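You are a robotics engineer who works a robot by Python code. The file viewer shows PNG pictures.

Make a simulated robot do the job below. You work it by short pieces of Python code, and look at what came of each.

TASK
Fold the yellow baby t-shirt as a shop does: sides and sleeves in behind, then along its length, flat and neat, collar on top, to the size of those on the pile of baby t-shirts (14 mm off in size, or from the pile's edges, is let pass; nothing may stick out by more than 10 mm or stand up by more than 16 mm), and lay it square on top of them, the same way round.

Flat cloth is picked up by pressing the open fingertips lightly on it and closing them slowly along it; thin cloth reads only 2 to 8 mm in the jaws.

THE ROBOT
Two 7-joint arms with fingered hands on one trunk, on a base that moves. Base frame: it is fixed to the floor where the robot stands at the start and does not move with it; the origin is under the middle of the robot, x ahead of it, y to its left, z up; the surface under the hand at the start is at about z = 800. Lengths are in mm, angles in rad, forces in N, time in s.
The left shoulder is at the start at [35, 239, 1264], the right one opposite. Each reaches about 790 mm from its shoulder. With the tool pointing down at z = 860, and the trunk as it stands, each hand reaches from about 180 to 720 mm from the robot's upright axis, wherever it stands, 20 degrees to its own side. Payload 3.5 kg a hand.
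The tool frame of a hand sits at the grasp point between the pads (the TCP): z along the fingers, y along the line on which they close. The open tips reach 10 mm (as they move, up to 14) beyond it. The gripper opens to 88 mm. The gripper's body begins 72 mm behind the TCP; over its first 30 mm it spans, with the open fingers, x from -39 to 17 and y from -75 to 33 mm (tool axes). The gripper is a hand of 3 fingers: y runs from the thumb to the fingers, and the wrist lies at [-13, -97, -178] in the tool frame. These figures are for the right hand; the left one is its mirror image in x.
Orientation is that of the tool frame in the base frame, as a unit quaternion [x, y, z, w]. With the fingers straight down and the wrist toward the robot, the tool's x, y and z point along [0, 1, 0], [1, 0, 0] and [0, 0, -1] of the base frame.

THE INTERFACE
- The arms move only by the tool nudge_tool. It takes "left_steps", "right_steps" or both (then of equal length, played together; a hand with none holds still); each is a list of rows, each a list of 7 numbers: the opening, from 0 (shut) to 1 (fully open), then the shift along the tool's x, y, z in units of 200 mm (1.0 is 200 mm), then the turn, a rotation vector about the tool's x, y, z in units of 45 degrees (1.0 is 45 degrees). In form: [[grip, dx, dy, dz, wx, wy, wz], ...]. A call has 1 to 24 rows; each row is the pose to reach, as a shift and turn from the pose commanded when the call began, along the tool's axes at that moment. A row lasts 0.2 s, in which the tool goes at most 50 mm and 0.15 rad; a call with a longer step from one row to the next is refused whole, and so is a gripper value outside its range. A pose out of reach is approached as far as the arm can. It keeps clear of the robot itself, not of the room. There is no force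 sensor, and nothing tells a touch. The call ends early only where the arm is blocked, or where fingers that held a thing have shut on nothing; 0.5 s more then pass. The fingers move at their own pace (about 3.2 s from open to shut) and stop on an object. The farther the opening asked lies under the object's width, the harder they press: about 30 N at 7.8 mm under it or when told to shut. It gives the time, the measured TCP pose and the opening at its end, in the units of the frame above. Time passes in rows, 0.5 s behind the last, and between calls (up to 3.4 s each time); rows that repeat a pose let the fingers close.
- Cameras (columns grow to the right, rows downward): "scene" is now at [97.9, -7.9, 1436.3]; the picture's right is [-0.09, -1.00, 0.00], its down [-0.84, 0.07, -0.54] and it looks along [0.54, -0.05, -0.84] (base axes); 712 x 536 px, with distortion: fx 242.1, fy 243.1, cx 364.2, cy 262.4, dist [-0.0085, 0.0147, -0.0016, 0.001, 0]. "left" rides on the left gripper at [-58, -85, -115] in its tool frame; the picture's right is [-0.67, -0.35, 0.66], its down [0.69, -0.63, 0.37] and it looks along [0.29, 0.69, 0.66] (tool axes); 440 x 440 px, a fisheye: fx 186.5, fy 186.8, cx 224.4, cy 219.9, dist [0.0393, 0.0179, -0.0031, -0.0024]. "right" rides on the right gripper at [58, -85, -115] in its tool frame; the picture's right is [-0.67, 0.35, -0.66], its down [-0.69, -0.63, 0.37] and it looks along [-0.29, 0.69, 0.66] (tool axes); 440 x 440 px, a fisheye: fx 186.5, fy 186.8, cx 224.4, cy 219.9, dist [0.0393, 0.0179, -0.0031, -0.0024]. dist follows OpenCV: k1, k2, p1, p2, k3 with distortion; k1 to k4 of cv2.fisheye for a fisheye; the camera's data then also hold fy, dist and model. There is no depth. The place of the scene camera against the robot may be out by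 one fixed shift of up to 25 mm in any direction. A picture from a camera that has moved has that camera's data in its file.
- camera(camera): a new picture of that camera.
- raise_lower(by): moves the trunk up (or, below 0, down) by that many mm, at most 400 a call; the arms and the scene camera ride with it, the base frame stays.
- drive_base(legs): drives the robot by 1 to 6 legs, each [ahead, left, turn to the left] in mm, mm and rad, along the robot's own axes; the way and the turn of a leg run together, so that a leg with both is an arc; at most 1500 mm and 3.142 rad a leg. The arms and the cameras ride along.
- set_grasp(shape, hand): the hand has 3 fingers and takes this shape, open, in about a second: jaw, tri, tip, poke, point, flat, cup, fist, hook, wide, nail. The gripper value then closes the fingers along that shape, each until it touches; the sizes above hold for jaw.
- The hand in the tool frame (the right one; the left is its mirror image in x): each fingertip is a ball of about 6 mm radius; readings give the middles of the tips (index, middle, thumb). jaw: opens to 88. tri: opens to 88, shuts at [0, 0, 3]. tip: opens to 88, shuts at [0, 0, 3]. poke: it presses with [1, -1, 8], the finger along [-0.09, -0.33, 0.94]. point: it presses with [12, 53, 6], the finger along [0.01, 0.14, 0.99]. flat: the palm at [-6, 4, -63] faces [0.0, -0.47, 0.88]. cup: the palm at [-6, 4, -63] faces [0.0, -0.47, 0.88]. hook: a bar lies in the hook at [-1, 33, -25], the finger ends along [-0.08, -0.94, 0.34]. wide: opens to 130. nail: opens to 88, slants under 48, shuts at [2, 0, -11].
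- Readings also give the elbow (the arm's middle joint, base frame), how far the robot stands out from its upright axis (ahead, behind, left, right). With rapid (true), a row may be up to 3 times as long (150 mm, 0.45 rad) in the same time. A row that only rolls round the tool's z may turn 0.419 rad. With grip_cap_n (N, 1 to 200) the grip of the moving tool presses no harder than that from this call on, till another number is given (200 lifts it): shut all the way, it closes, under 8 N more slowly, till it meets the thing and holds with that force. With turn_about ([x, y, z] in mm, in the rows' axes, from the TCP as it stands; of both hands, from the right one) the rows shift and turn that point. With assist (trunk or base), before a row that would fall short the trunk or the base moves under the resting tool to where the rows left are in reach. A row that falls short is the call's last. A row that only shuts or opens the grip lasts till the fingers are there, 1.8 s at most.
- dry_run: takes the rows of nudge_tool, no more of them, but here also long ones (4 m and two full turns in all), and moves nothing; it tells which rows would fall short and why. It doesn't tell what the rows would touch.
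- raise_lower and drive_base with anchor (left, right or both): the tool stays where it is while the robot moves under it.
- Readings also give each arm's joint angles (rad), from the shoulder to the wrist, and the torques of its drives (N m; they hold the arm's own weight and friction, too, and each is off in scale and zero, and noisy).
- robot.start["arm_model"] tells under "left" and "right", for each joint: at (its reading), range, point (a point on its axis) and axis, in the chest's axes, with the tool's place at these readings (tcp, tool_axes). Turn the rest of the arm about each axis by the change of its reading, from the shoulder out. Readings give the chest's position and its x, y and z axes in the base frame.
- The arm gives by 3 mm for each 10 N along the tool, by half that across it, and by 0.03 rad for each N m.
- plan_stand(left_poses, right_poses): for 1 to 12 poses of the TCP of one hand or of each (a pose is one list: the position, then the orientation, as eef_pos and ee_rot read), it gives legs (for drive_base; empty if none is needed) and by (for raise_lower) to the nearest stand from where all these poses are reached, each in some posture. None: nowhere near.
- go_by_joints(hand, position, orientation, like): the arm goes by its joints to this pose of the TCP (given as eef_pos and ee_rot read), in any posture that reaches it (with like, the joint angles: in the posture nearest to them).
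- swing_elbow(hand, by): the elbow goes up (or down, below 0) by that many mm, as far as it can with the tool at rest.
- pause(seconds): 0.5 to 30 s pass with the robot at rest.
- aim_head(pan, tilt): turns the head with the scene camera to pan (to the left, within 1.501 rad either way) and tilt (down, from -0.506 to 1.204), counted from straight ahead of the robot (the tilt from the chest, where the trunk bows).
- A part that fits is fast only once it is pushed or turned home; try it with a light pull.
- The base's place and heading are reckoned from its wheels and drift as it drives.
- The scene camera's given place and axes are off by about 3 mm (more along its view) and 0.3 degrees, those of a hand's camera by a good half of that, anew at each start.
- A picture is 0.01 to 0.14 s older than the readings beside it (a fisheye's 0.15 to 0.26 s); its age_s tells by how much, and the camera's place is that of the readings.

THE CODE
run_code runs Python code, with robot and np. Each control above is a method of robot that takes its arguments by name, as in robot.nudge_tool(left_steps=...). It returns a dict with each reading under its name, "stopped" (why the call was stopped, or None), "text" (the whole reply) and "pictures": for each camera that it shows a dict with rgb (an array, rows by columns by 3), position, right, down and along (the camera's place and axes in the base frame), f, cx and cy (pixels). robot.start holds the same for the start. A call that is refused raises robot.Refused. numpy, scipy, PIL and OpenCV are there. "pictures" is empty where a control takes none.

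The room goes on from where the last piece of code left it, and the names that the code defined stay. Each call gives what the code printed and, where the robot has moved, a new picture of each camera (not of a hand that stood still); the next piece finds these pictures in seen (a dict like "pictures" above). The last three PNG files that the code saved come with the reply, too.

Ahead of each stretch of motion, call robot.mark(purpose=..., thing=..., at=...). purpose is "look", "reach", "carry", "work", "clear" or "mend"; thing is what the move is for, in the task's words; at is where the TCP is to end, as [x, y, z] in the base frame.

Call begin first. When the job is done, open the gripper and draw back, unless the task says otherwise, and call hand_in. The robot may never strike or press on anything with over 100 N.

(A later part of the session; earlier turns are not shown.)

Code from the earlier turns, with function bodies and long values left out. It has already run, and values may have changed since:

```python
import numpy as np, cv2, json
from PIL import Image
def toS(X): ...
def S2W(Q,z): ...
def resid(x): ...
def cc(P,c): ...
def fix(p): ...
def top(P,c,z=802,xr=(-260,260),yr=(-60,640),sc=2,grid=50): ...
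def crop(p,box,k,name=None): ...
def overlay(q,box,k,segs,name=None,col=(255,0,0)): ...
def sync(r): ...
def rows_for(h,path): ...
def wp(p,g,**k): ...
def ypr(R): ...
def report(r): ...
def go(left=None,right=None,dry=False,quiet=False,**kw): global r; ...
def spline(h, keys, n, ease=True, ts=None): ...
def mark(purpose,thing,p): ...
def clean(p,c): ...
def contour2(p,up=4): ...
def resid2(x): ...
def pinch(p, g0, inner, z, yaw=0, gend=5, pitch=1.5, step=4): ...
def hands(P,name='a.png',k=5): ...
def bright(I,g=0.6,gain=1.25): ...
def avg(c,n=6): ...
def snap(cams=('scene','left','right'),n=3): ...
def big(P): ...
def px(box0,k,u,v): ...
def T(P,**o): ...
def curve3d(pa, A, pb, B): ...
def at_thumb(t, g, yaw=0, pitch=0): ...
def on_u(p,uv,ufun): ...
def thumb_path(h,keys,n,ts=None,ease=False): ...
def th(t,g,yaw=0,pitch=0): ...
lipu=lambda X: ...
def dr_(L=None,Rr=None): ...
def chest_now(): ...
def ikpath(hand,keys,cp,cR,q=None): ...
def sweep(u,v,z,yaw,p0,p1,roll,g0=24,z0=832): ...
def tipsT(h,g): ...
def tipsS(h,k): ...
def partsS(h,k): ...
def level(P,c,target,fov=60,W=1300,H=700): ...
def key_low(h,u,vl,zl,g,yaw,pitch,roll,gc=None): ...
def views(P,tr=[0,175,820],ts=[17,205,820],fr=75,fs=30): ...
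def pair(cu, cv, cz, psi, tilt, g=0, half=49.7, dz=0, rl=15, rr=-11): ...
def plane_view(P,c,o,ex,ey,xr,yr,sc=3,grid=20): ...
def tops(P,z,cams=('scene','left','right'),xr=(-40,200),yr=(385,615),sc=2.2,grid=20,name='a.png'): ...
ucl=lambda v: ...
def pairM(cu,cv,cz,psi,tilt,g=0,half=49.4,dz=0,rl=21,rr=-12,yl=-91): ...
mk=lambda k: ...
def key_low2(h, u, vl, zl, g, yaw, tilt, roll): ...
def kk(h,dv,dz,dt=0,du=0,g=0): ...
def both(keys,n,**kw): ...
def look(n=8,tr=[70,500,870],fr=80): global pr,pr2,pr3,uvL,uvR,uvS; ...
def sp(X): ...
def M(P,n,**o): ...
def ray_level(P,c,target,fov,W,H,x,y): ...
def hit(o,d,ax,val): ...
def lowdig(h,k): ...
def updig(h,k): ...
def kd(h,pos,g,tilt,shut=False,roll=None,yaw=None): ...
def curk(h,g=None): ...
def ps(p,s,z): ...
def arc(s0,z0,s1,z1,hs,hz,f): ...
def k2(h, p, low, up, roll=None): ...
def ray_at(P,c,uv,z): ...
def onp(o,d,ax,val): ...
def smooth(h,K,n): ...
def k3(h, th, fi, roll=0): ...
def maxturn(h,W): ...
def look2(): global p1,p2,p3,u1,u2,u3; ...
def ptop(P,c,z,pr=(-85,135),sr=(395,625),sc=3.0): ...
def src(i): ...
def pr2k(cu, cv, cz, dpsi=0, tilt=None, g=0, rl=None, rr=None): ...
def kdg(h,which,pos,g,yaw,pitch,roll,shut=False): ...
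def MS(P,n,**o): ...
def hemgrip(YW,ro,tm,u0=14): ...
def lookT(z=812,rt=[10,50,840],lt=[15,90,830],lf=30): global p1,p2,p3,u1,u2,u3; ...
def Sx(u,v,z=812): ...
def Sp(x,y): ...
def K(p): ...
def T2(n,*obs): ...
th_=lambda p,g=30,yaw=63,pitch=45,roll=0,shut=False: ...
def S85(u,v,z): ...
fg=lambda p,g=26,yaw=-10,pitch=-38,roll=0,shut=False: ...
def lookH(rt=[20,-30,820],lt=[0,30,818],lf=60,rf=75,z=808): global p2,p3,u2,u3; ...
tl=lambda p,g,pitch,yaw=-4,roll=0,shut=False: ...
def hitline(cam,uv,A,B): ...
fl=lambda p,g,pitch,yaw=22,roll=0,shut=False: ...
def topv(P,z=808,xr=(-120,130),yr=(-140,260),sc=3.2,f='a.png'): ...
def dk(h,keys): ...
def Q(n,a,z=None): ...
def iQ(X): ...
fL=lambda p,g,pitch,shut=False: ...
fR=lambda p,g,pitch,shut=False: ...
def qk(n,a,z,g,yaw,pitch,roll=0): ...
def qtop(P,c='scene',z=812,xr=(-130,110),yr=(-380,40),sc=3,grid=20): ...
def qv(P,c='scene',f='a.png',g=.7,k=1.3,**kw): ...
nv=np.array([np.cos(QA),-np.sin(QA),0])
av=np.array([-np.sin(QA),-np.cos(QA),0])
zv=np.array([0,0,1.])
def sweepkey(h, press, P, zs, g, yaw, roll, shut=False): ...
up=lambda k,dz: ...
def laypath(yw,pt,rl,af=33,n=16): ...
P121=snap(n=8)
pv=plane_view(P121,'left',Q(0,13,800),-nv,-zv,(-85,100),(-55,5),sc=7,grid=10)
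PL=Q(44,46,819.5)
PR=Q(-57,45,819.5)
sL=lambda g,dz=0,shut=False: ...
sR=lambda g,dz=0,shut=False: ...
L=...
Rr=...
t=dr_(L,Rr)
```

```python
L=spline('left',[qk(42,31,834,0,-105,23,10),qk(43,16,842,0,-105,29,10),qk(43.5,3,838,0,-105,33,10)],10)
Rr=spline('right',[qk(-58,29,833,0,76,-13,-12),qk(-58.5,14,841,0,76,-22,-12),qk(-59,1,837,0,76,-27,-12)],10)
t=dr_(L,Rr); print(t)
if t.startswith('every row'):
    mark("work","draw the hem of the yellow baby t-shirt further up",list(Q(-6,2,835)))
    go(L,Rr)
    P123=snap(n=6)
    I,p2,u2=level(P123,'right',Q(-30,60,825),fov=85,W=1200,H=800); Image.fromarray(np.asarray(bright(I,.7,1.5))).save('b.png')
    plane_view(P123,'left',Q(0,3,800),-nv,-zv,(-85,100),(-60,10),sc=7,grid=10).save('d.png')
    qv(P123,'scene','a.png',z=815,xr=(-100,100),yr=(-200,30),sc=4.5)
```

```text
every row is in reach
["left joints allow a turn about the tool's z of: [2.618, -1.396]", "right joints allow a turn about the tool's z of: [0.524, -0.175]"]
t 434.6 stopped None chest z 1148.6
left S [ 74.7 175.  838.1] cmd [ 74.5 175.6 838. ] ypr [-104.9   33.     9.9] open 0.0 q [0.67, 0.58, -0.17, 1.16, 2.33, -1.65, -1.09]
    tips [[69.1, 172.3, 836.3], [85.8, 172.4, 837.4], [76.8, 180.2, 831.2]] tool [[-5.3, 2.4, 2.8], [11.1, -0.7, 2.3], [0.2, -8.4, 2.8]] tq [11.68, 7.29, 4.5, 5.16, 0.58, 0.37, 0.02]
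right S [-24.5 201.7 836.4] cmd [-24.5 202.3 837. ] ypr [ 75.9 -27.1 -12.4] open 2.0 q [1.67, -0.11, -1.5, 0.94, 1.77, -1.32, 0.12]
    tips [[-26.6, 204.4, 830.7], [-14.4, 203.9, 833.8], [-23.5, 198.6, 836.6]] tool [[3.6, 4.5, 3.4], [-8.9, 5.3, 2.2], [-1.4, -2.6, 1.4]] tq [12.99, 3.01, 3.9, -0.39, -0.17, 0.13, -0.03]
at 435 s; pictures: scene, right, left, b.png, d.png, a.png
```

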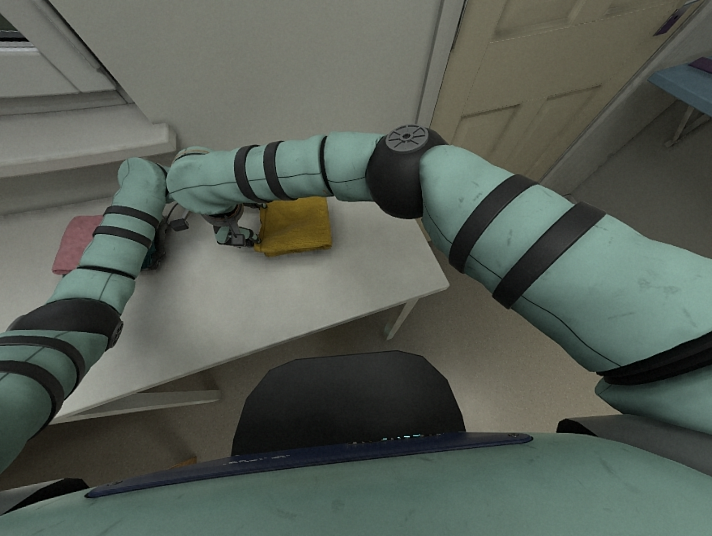

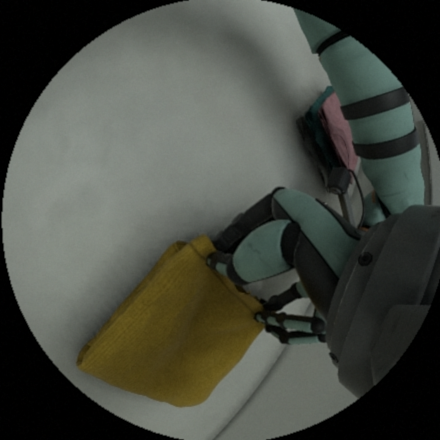

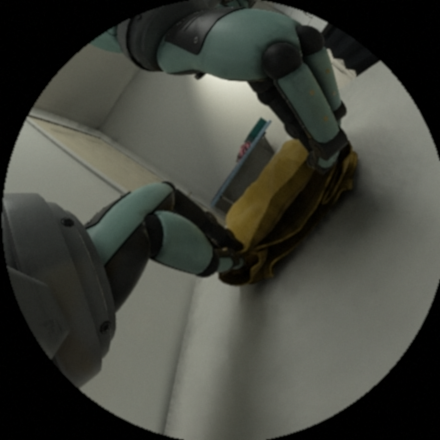

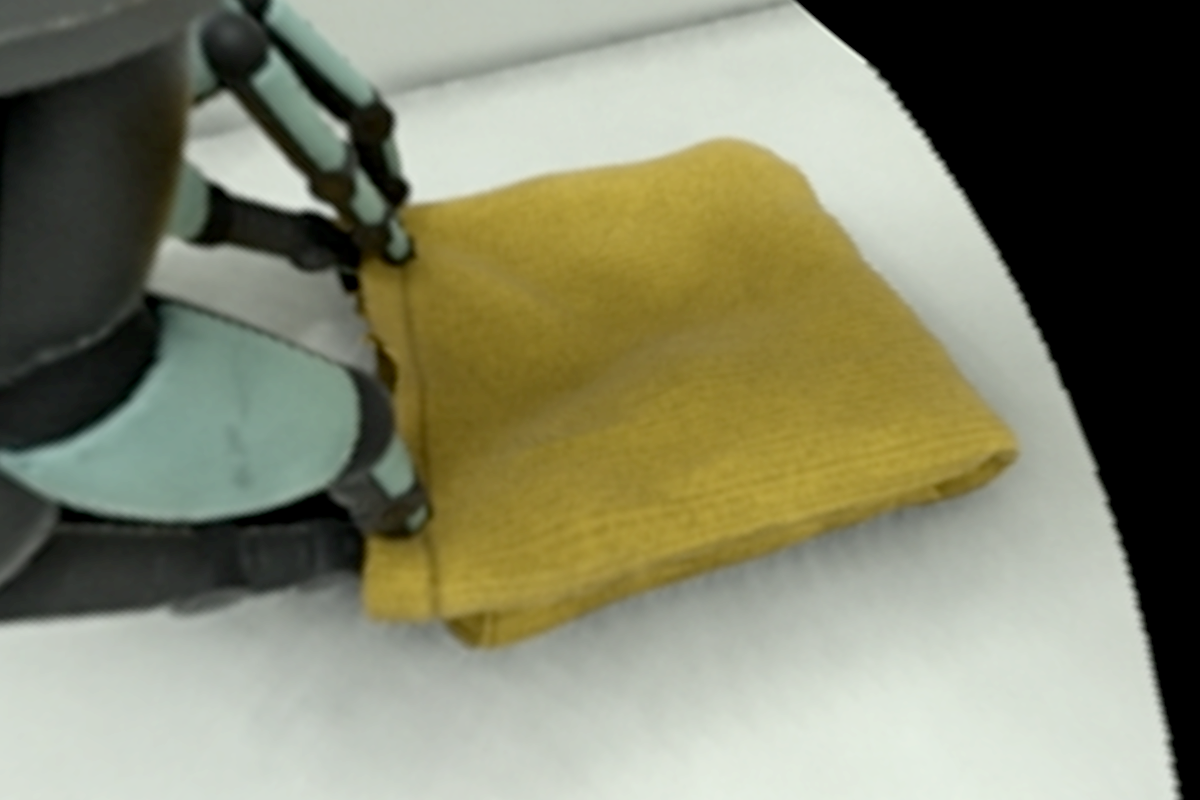

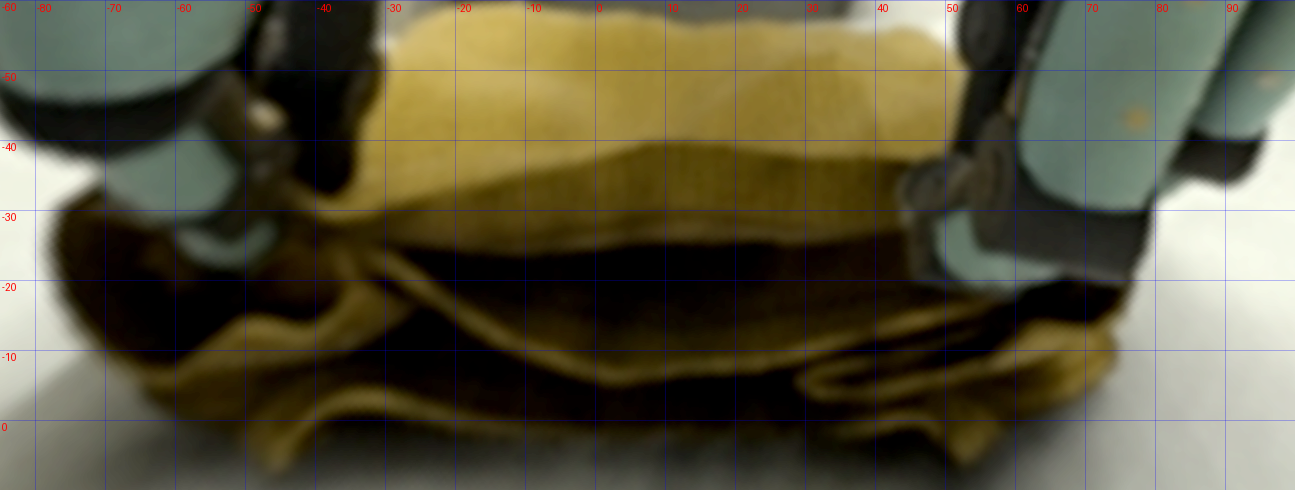

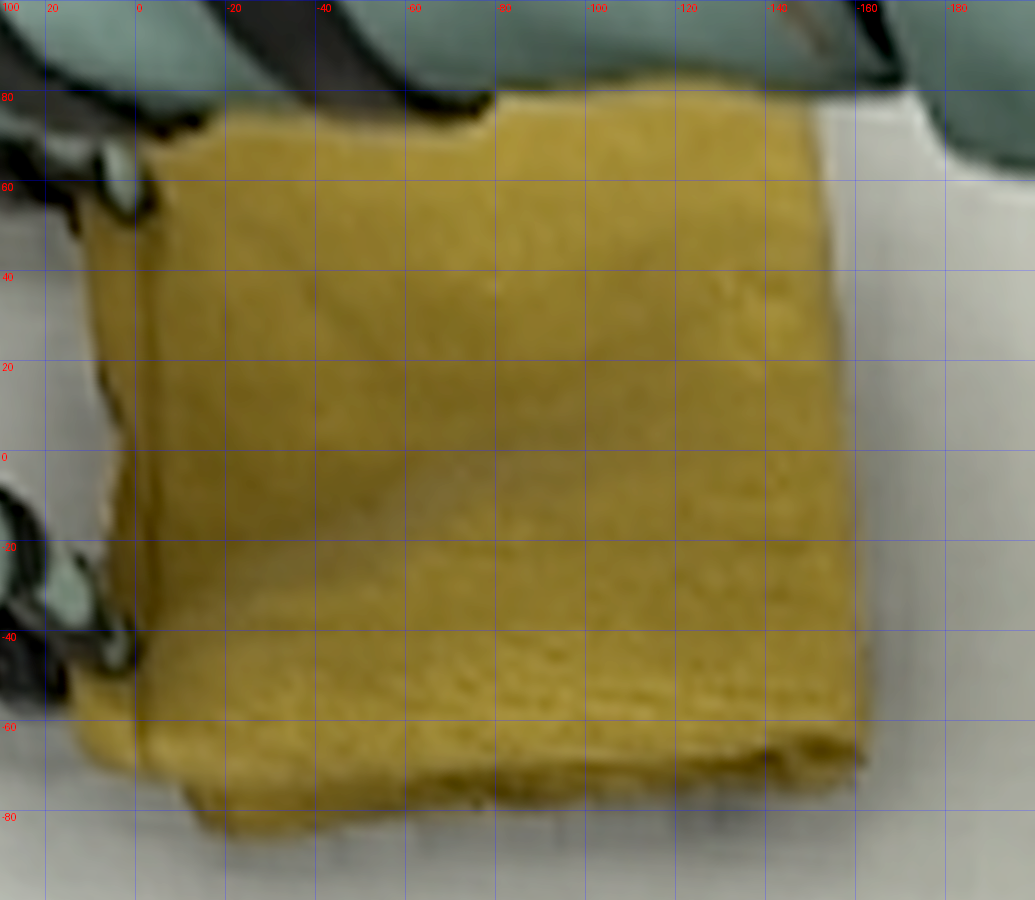

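```python
def onz(P,c,X,z):
    C=toS(cc(P,c)['position']); X=np.array(X,float); return C+(X-C)*(z-C[2])/(X[2]-C[2])
pvp=lambda a0,x,y:Q(-x,a0,800-y)
print('before far/near tip',iQ(onz(P121,'left',pvp(13,-48,5),802)),iQ(onz(P121,'left',pvp(13,47,9),802)))
print('now far/near tip',iQ(onz(P123,'left',pvp(3,-45.5,7),802)),iQ(onz(P123,'left',pvp(3,53,6),802)))
print(iQ(toS(cc(P123,'left')['position'])),toS(cc(P123,'left')['position'])[2])
qv(P123,'right','b.png',z=822,xr=(-100,100),yr=(-200,30),sc=4.5)
a=np.asarray(bright(qtop(P123,'left',z=802,xr=(-90,80),yr=(-40,40),sc=5,grid=10),.45,1.8)); b=np.asarray(bright(qtop(P121,'left',z=802,xr=(-90,80),yr=(-40,40),sc=5,grid=10),.45,1.8))
Image.fromarray(np.hstack([b,a])).save('d.png')
```

```text
before far/near tip [42.4  4.8] [-45.6   0.6]
now far/near tip [ 37.4 -11.2] [-50.6  -9.8]
[ -28.5 -127.2] 875.6455858162248
at 435 s; pictures: b.png, d.png
```

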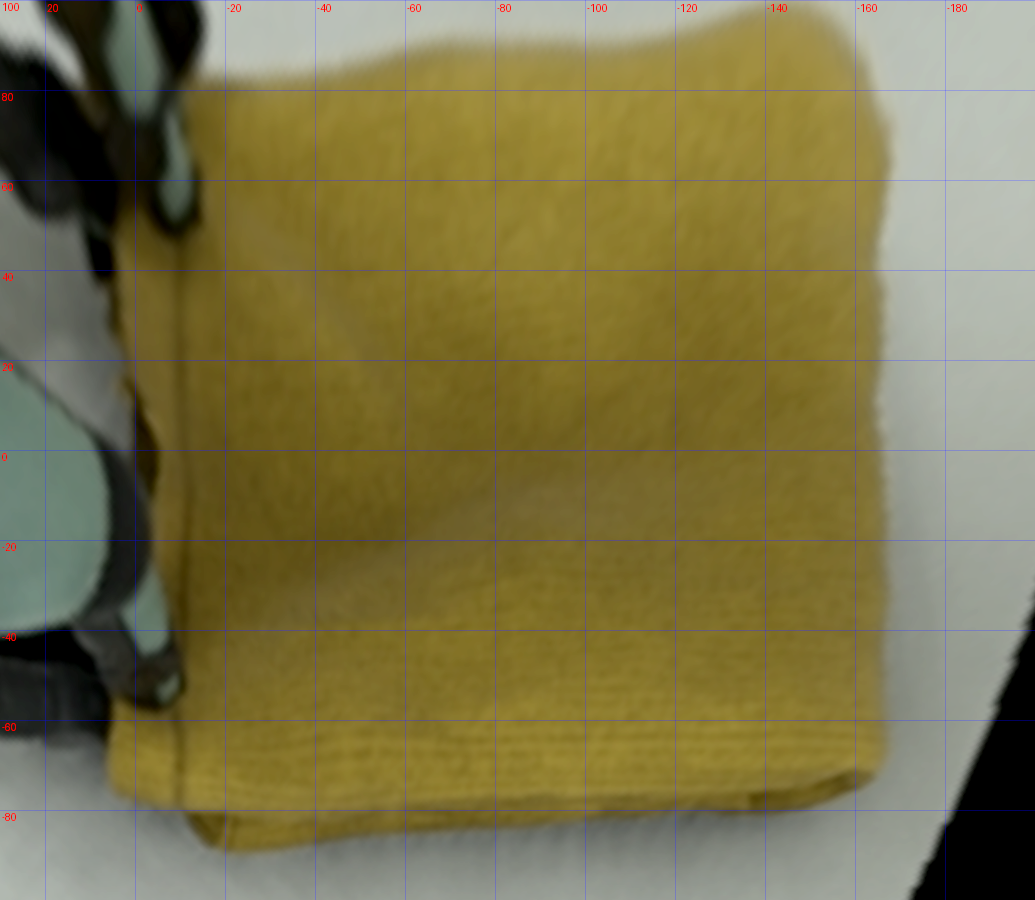

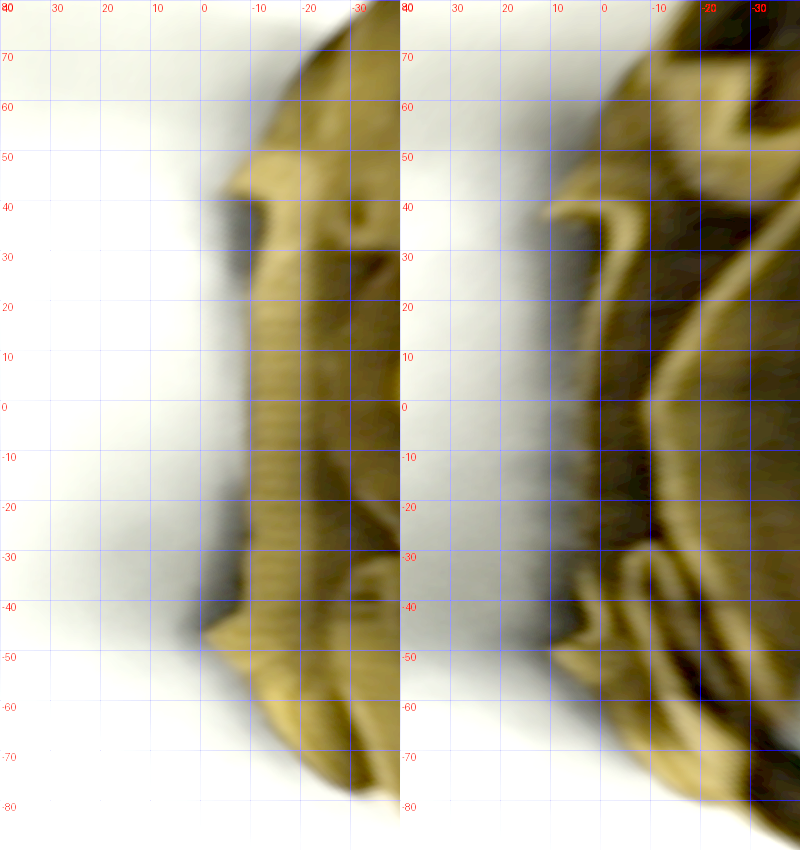

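```python
def rp(pt):
    ts=[0,.22,.5,.78,1]
    L=spline('left',[qk(42,8,868,0,-104,30,10),qk(40,10,900,0,-103,27,10),qk(38,-7,868,0,-102,30,10),qk(37.5,-15,836,0,-101,34,10)],16,ts=ts)
    Rr=spline('right',[qk(-60.5,9,867,0,77,-25,-12),qk(-62.5,14,899,0,78,-21,-12),qk(-64.5,-2,867,0,79,pt,-12),qk(-65,-10,835,0,80,pt,-12)],16,ts=ts)
    return L,Rr
for pt in (-24,-20,-16):
    L,Rr=rp(pt); t=dr_(L,Rr); print(pt,t[:200])
    if t.startswith('every row'): break
if t.startswith('every row'):
    go(L,Rr)
    P124=snap(n=6)
    I,p2,u2=level(P124,'right',Q(-30,50,825),fov=85,W=1200,H=800); Image.fromarray(np.asarray(bright(I,.7,1.5))).save('b.png')
    Image.fromarray(np.asarray(bright(qtop(P124,'left',z=802,xr=(-100,80),yr=(-30,60),sc=5,grid=10),.45,1.8))).save('d.png')
    qv(P124,'scene','a.png',z=815,xr=(-100,100),yr=(-190,40),sc=4.5)
```

```text
-24 every row is in reach
["left joints allow a turn about the tool's z of: [2.793, -1.571]", "right joints allow a turn about the tool's z of: [0.698, -0.175]"]
t 438.2 stopped None chest z 1148.1
left S [ 73.1 194.2 836.3] cmd [ 73.  194.5 836. ] ypr [-100.8   34.     9.9] open 0.0 q [0.6, 0.6, -0.13, 1.22, 2.31, -1.59, -1.09]
    tips [[67.7, 191.1, 834.6], [84.3, 192.5, 835.6], [75.4, 199.3, 829.6]] tool [[-5.3, 2.4, 2.8], [11.1, -0.7, 2.3], [0.9, -8.2, 2.7]] tq [10.65, 6.84, 4.64, 4.55, 0.59, 0.31, 0.0]
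right S [-27.9 214.  834.5] cmd [-27.7 214.4 835. ] ypr [ 79.9 -24.2 -12. ] open 2.0 q [1.66, -0.11, -1.48, 0.96, 1.74, -1.26, 0.05]
    tips [[-30.2, 216.9, 828.9], [-18.0, 217.1, 832.0], [-27.3, 210.8, 836.3]] tool [[3.6, 4.5, 3.4], [-8.9, 5.3, 2.2], [-1.2, -3.5, -0.1]] tq [12.87, 3.57, 3.73, 0.23, -0.13, 0.11, 0.0]
at 438 s; pictures: scene, right, left, b.png, d.png, a.png
```

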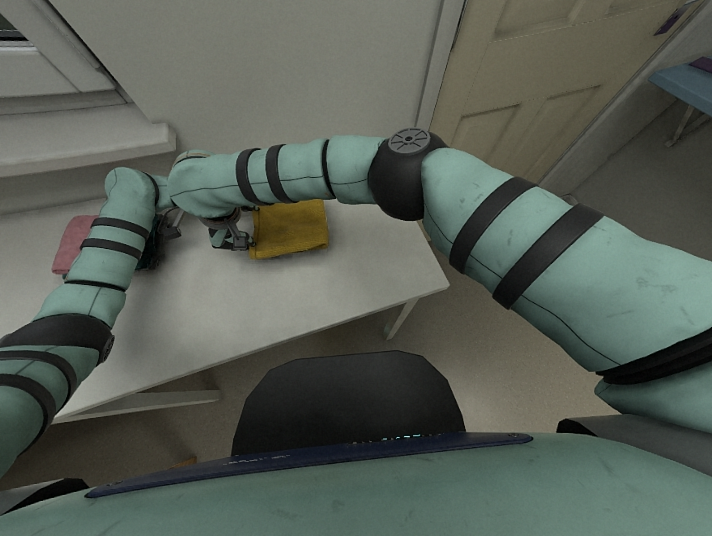

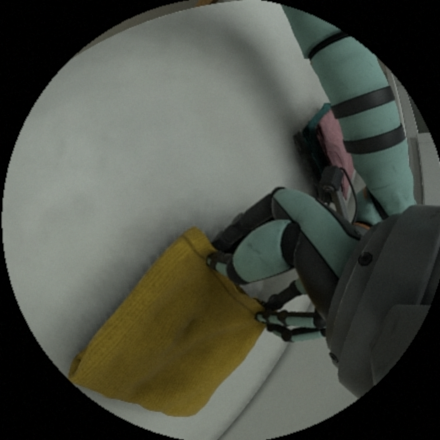

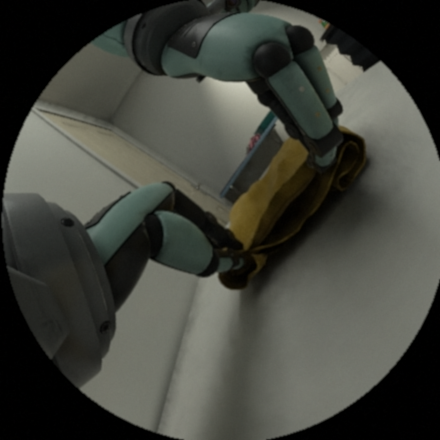

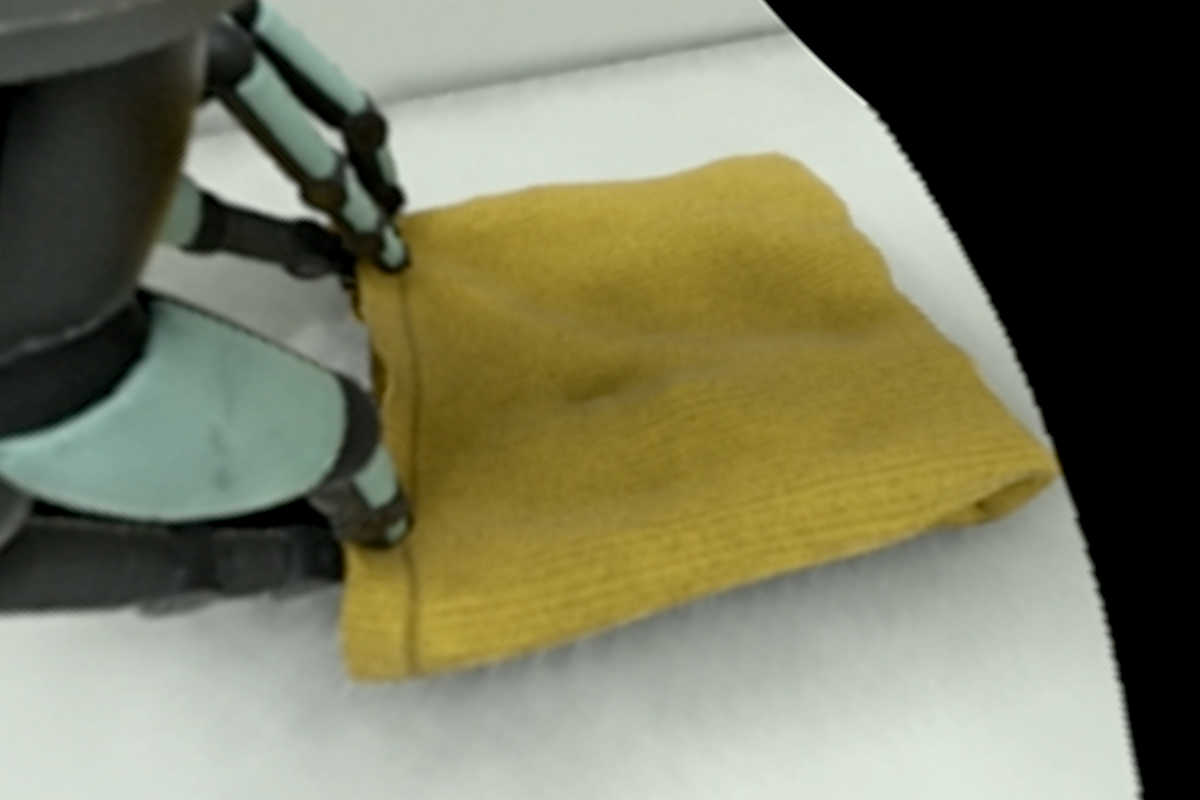

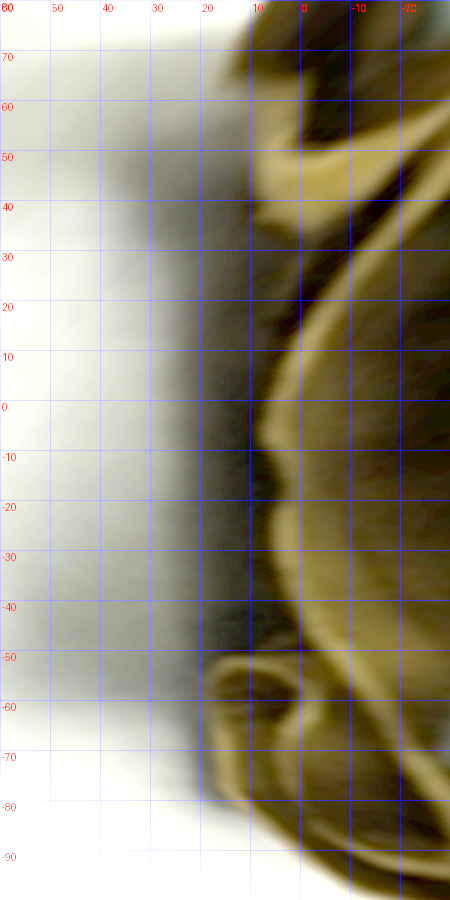

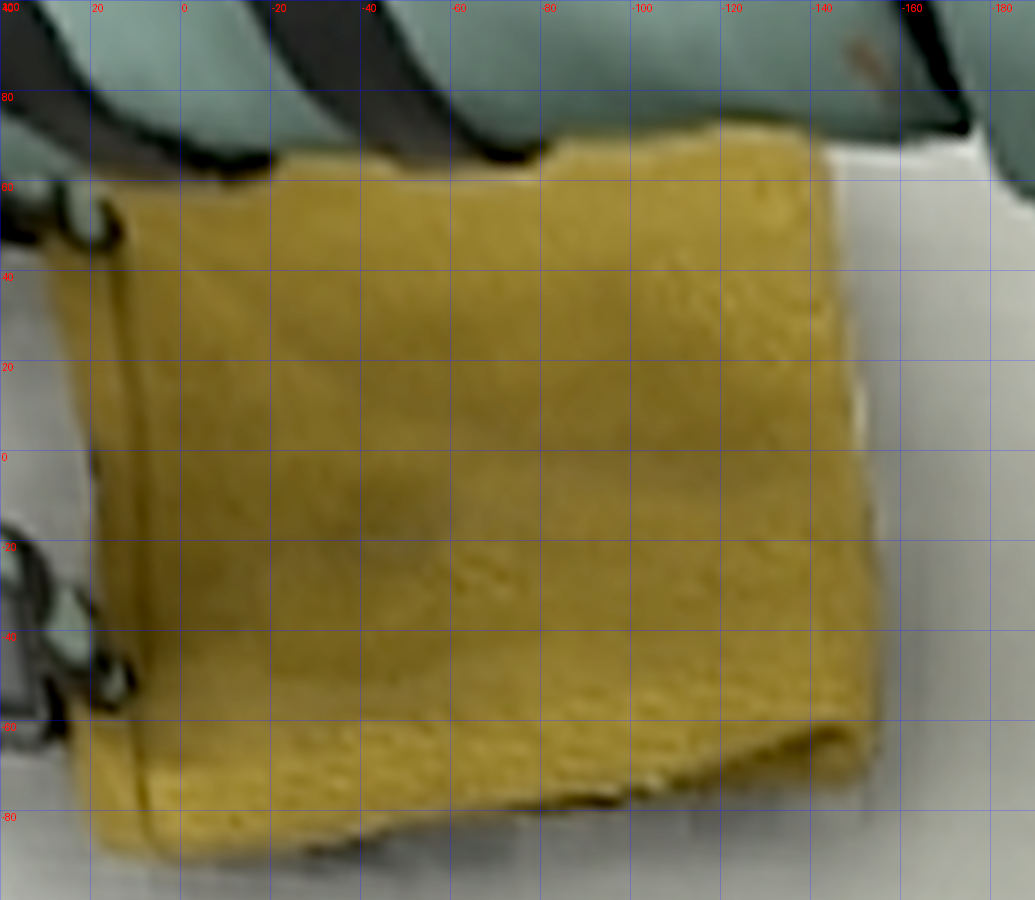

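```python
P124=snap(n=10)
I=plane_view(P124,'left',Q(0,-23,800),-nv,-zv,(-80,105),(-60,10),sc=7,grid=10); I.save('d.png')
I,p3,u3=level(P124,'left',Q(-12,-20,820),fov=72,W=1300,H=600); Image.fromarray(np.asarray(bright(I,.5,1.7))).save('b.png')
```

```text
at 438 s; pictures: d.png, b.png
```

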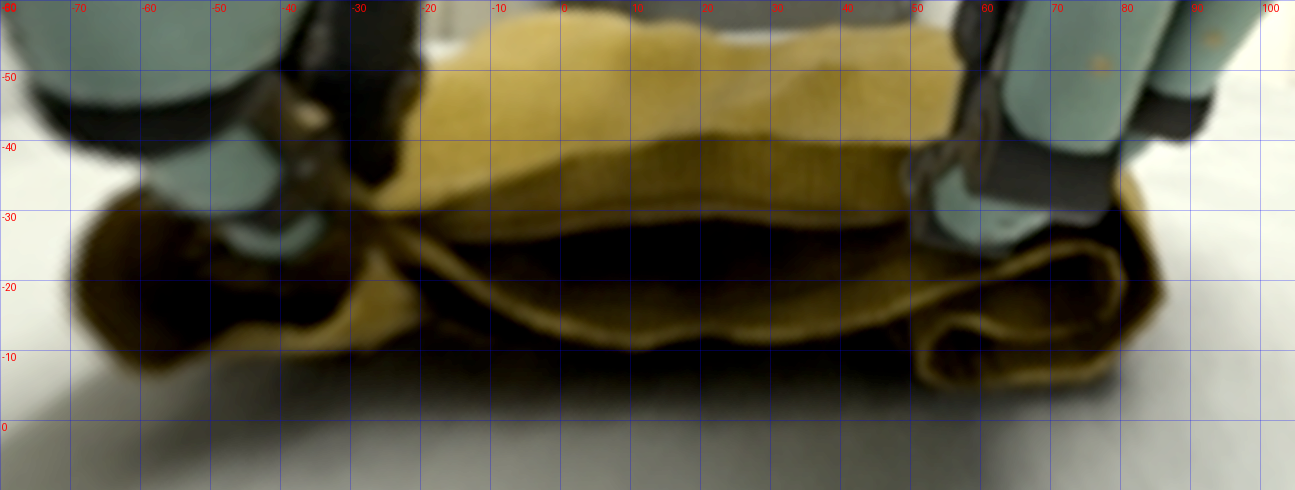

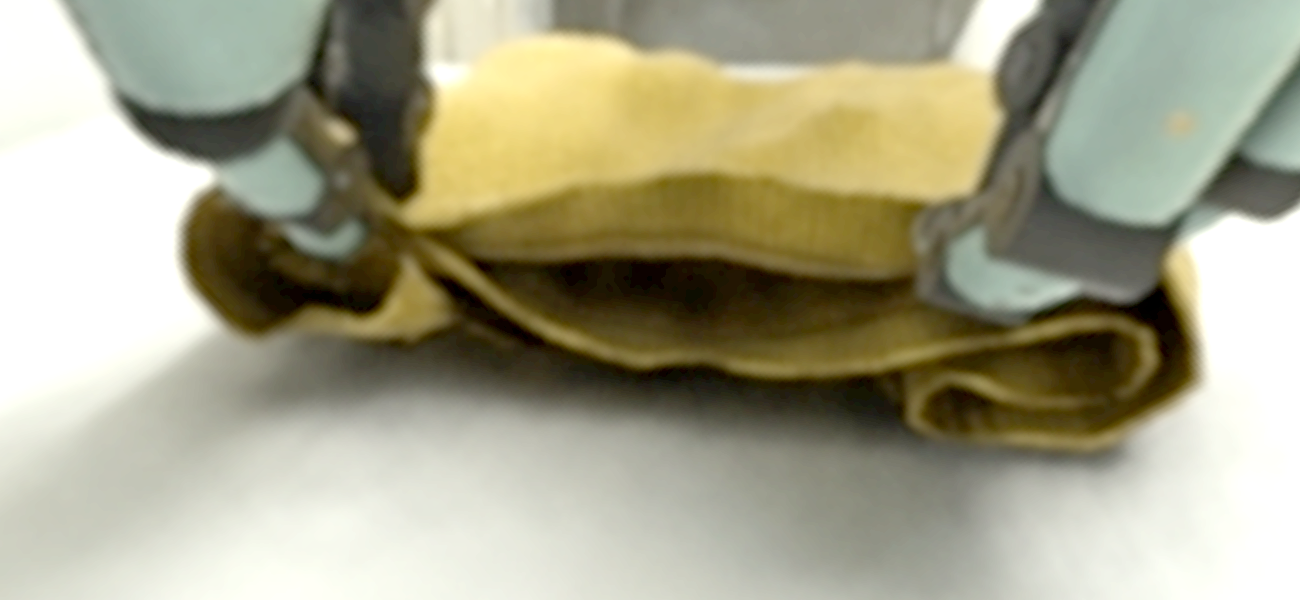

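```python
kl=qk(36,-17,827,0,-101,36,10); kr=qk(-63,-12,827,0,80,-24,-12)
L=spline('left',[kl],3); Rr=spline('right',[kr],3)
t_l=tipsS('left',(*kl[:3],3,*kl[4:]))[2]; f_r=tipsS('right',(*kr[:3],0,*kr[4:]))[:2].mean(0); print(t_l,f_r)
L+=[mk(kdg('left','thumb',t_l-d*av,g,-101,36,10)) for g,d in ((14,1),(17,2),(17,3),(17,4))]+[mk(kdg('left','thumb',t_l-d*av+h*zv,17,-101,36,10)) for d,h in ((9,0),(15,1),(22,2),(29,5))]
Rr+=[mk(kdg('right','fing',f_r-d*av,g,80,-24+p,-12)) for g,p,d in ((14,0,1),(17,0,2),(17,1,3),(17,2,4))]+[mk(kdg('right','fing',f_r-d*av+h*zv,17,80,-24+p,-12)) for d,h,p in ((9,0,3),(15,1,5),(22,2,7),(29,5,9))]
t=dr_(L,Rr); print(t,maxturn('left',L),maxturn('right',Rr))
if t.startswith('every row'):
    mark("clear","hem of the yellow baby t-shirt",list(Q(-12,-40,835)))
    go(L,Rr)
    P125=snap(n=6)
    I,p2,u2=level(P125,'right',Q(-30,40,820),fov=85,W=1200,H=800); Image.fromarray(np.asarray(bright(I,.7,1.5))).save('b.png')
    plane_view(P125,'left',Q(0,-23,800),-nv,-zv,(-80,105),(-60,10),sc=7,grid=10).save('d.png')
    qv(P125,'scene','a.png',z=815,xr=(-110,100),yr=(-190,50),sc=4.3)
```

```text
[ 73.5 202.  820. ] [-21.8 219.2 821.7]
every row is in reach 0.015126186850617503 0.03490658503988663
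["left joints allow a turn about the tool's z of: [2.967, -1.745]", "right joints allow a turn about the tool's z of: [0.698, -0.175]"]
t 441.3 stopped None chest z 1149.4
left S [ 78.1 218.7 836.2] cmd [ 78.  219.4 836.1] ypr [-100.9   35.9   10. ] open 17.5 q [0.6, 0.62, -0.09, 1.14, 2.4, -1.67, -1.13]
    tips [[71.3, 204.8, 842.0], [85.5, 203.8, 843.3], [80.6, 229.3, 825.7]] tool [[-4.7, 15.5, 3.3], [9.6, 14.9, 3.8], [0.1, -14.9, 2.2]] tq [10.39, 7.51, 4.64, 5.03, 0.65, 0.35, 0.06]
right S [-20.  234.5 833.2] cmd [-19.8 235.2 833.5] ypr [ 80.1 -15.1 -11.8] open 16.5 q [1.64, -0.08, -1.51, 0.98, 1.73, -1.04, -0.02]
    tips [[-21.6, 248.5, 825.6], [-8.3, 246.8, 828.4], [-22.3, 219.5, 834.8]] tool [[4.7, 15.1, 2.9], [-9.0, 14.9, 2.9], [0.2, -15.0, 2.4]] tq [13.33, 2.95, 3.62, 0.15, -0.09, 0.14, 0.01]
at 441 s; pictures: scene, right, left, b.png, d.png, a.png
```

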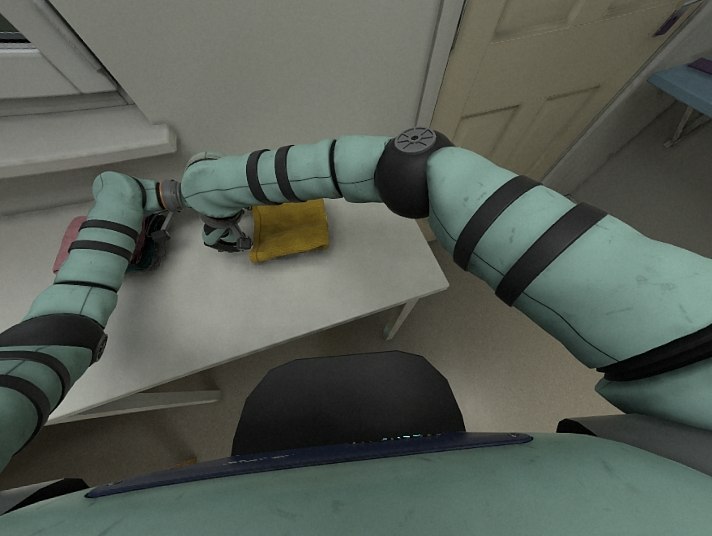

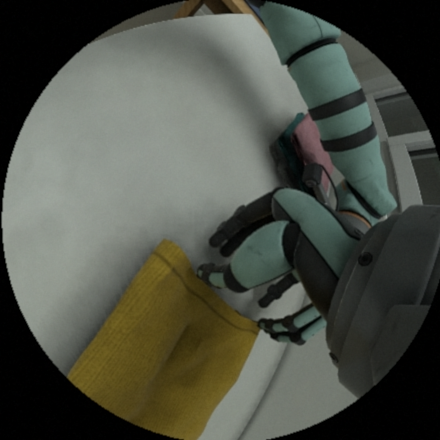

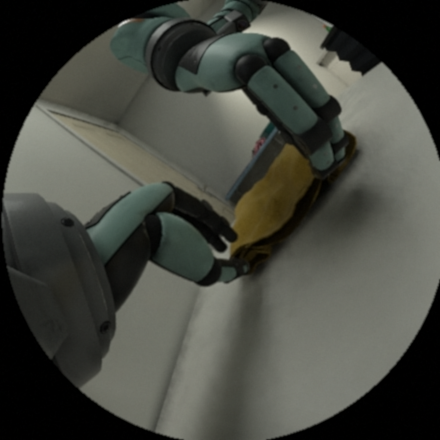

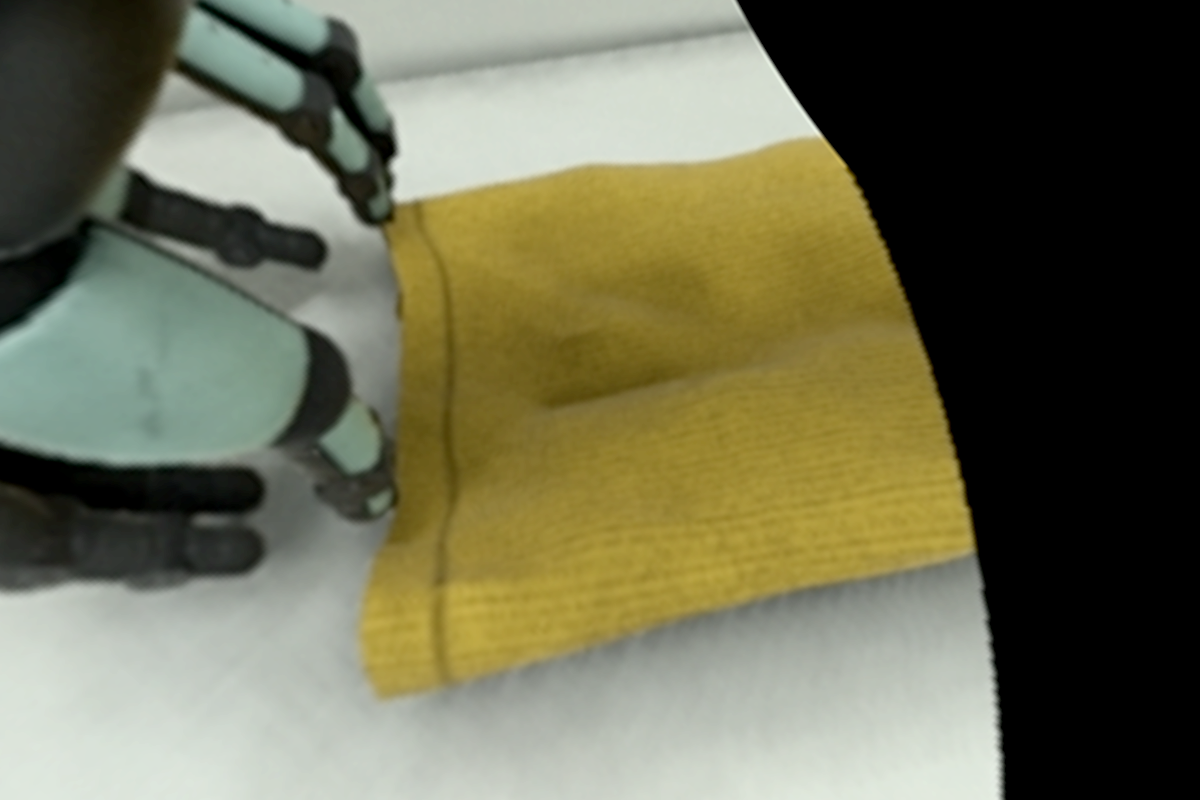

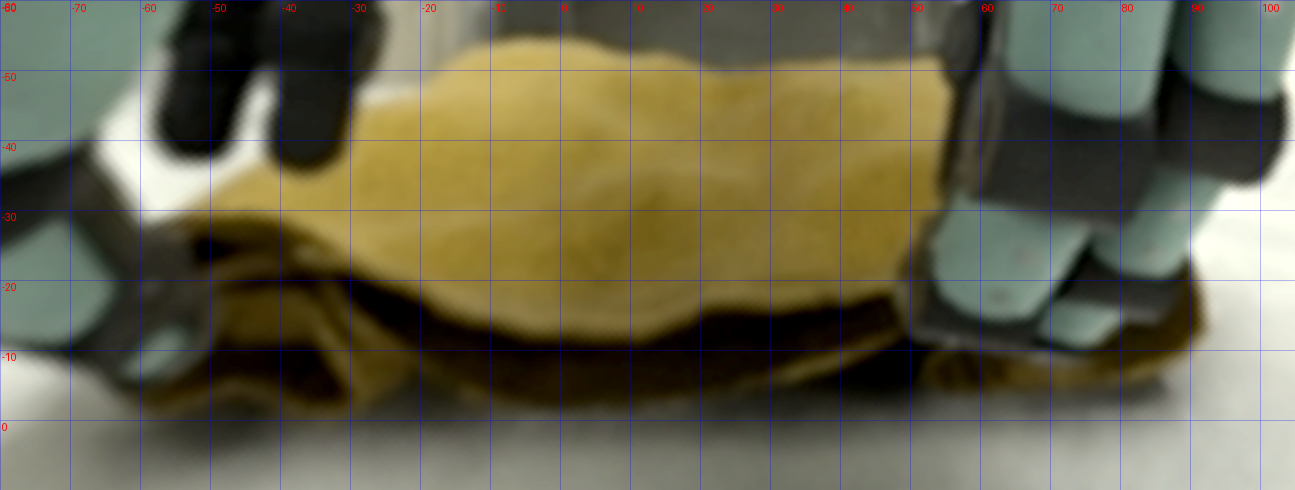

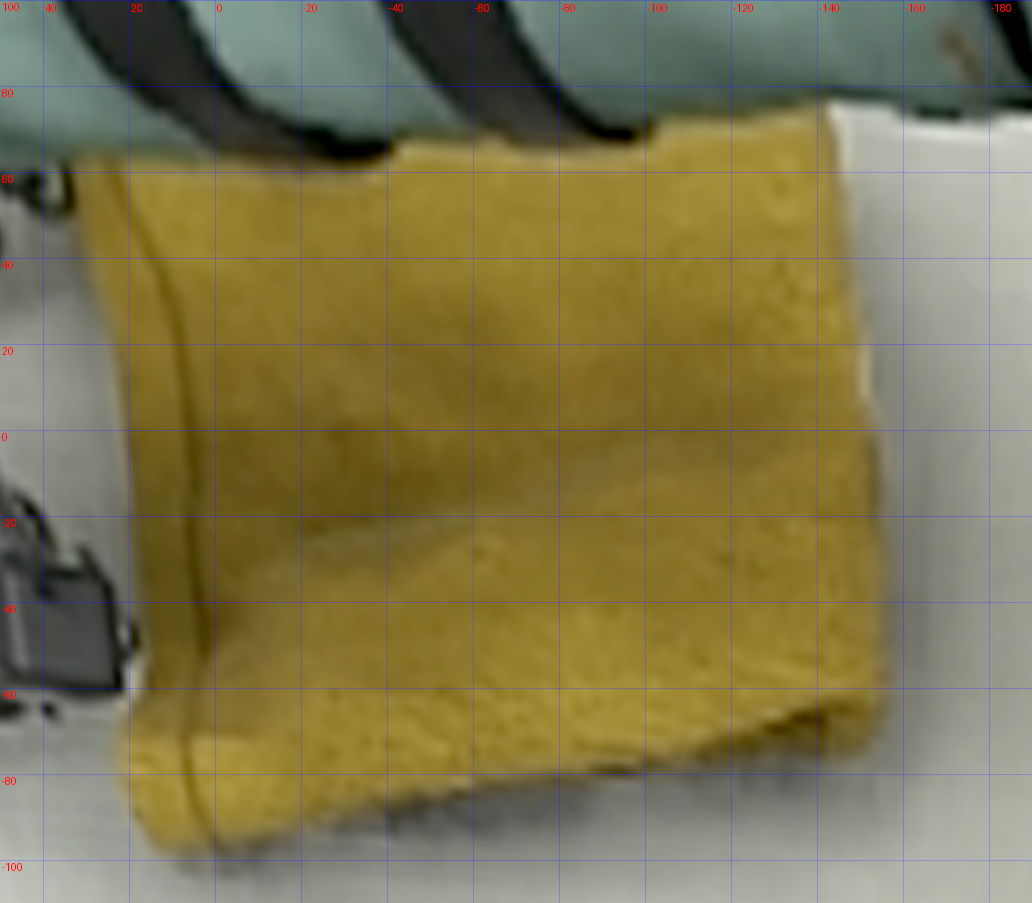

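```python
P126=snap(n=8)
qv(P126,'scene','a.png',z=825)
big(P126)
Image.open('a.png').save('b.png')
qv(P126,'scene','a.png',z=825)
Image.fromarray(P126['scene']['rgb']).resize((1424,1072)).save('c.png')
print(curk('left'),curk('right'))
```

```text
[np.float64(77.97847930394585), np.float64(219.36534365226078), np.float64(836.1144967660473), np.float64(17.0), np.float64(-101.0), np.float64(35.999999999999986), np.float64(10.000000000000007)] [np.float64(-19.77218631604195), np.float64(235.16265844604646), np.float64(833.5297463741867), np.float64(17.0), np.float64(80.0), np.float64(-15.000000000000009), np.float64(-12.000000000000004)]
at 441 s; pictures: b.png, a.png, c.png
```

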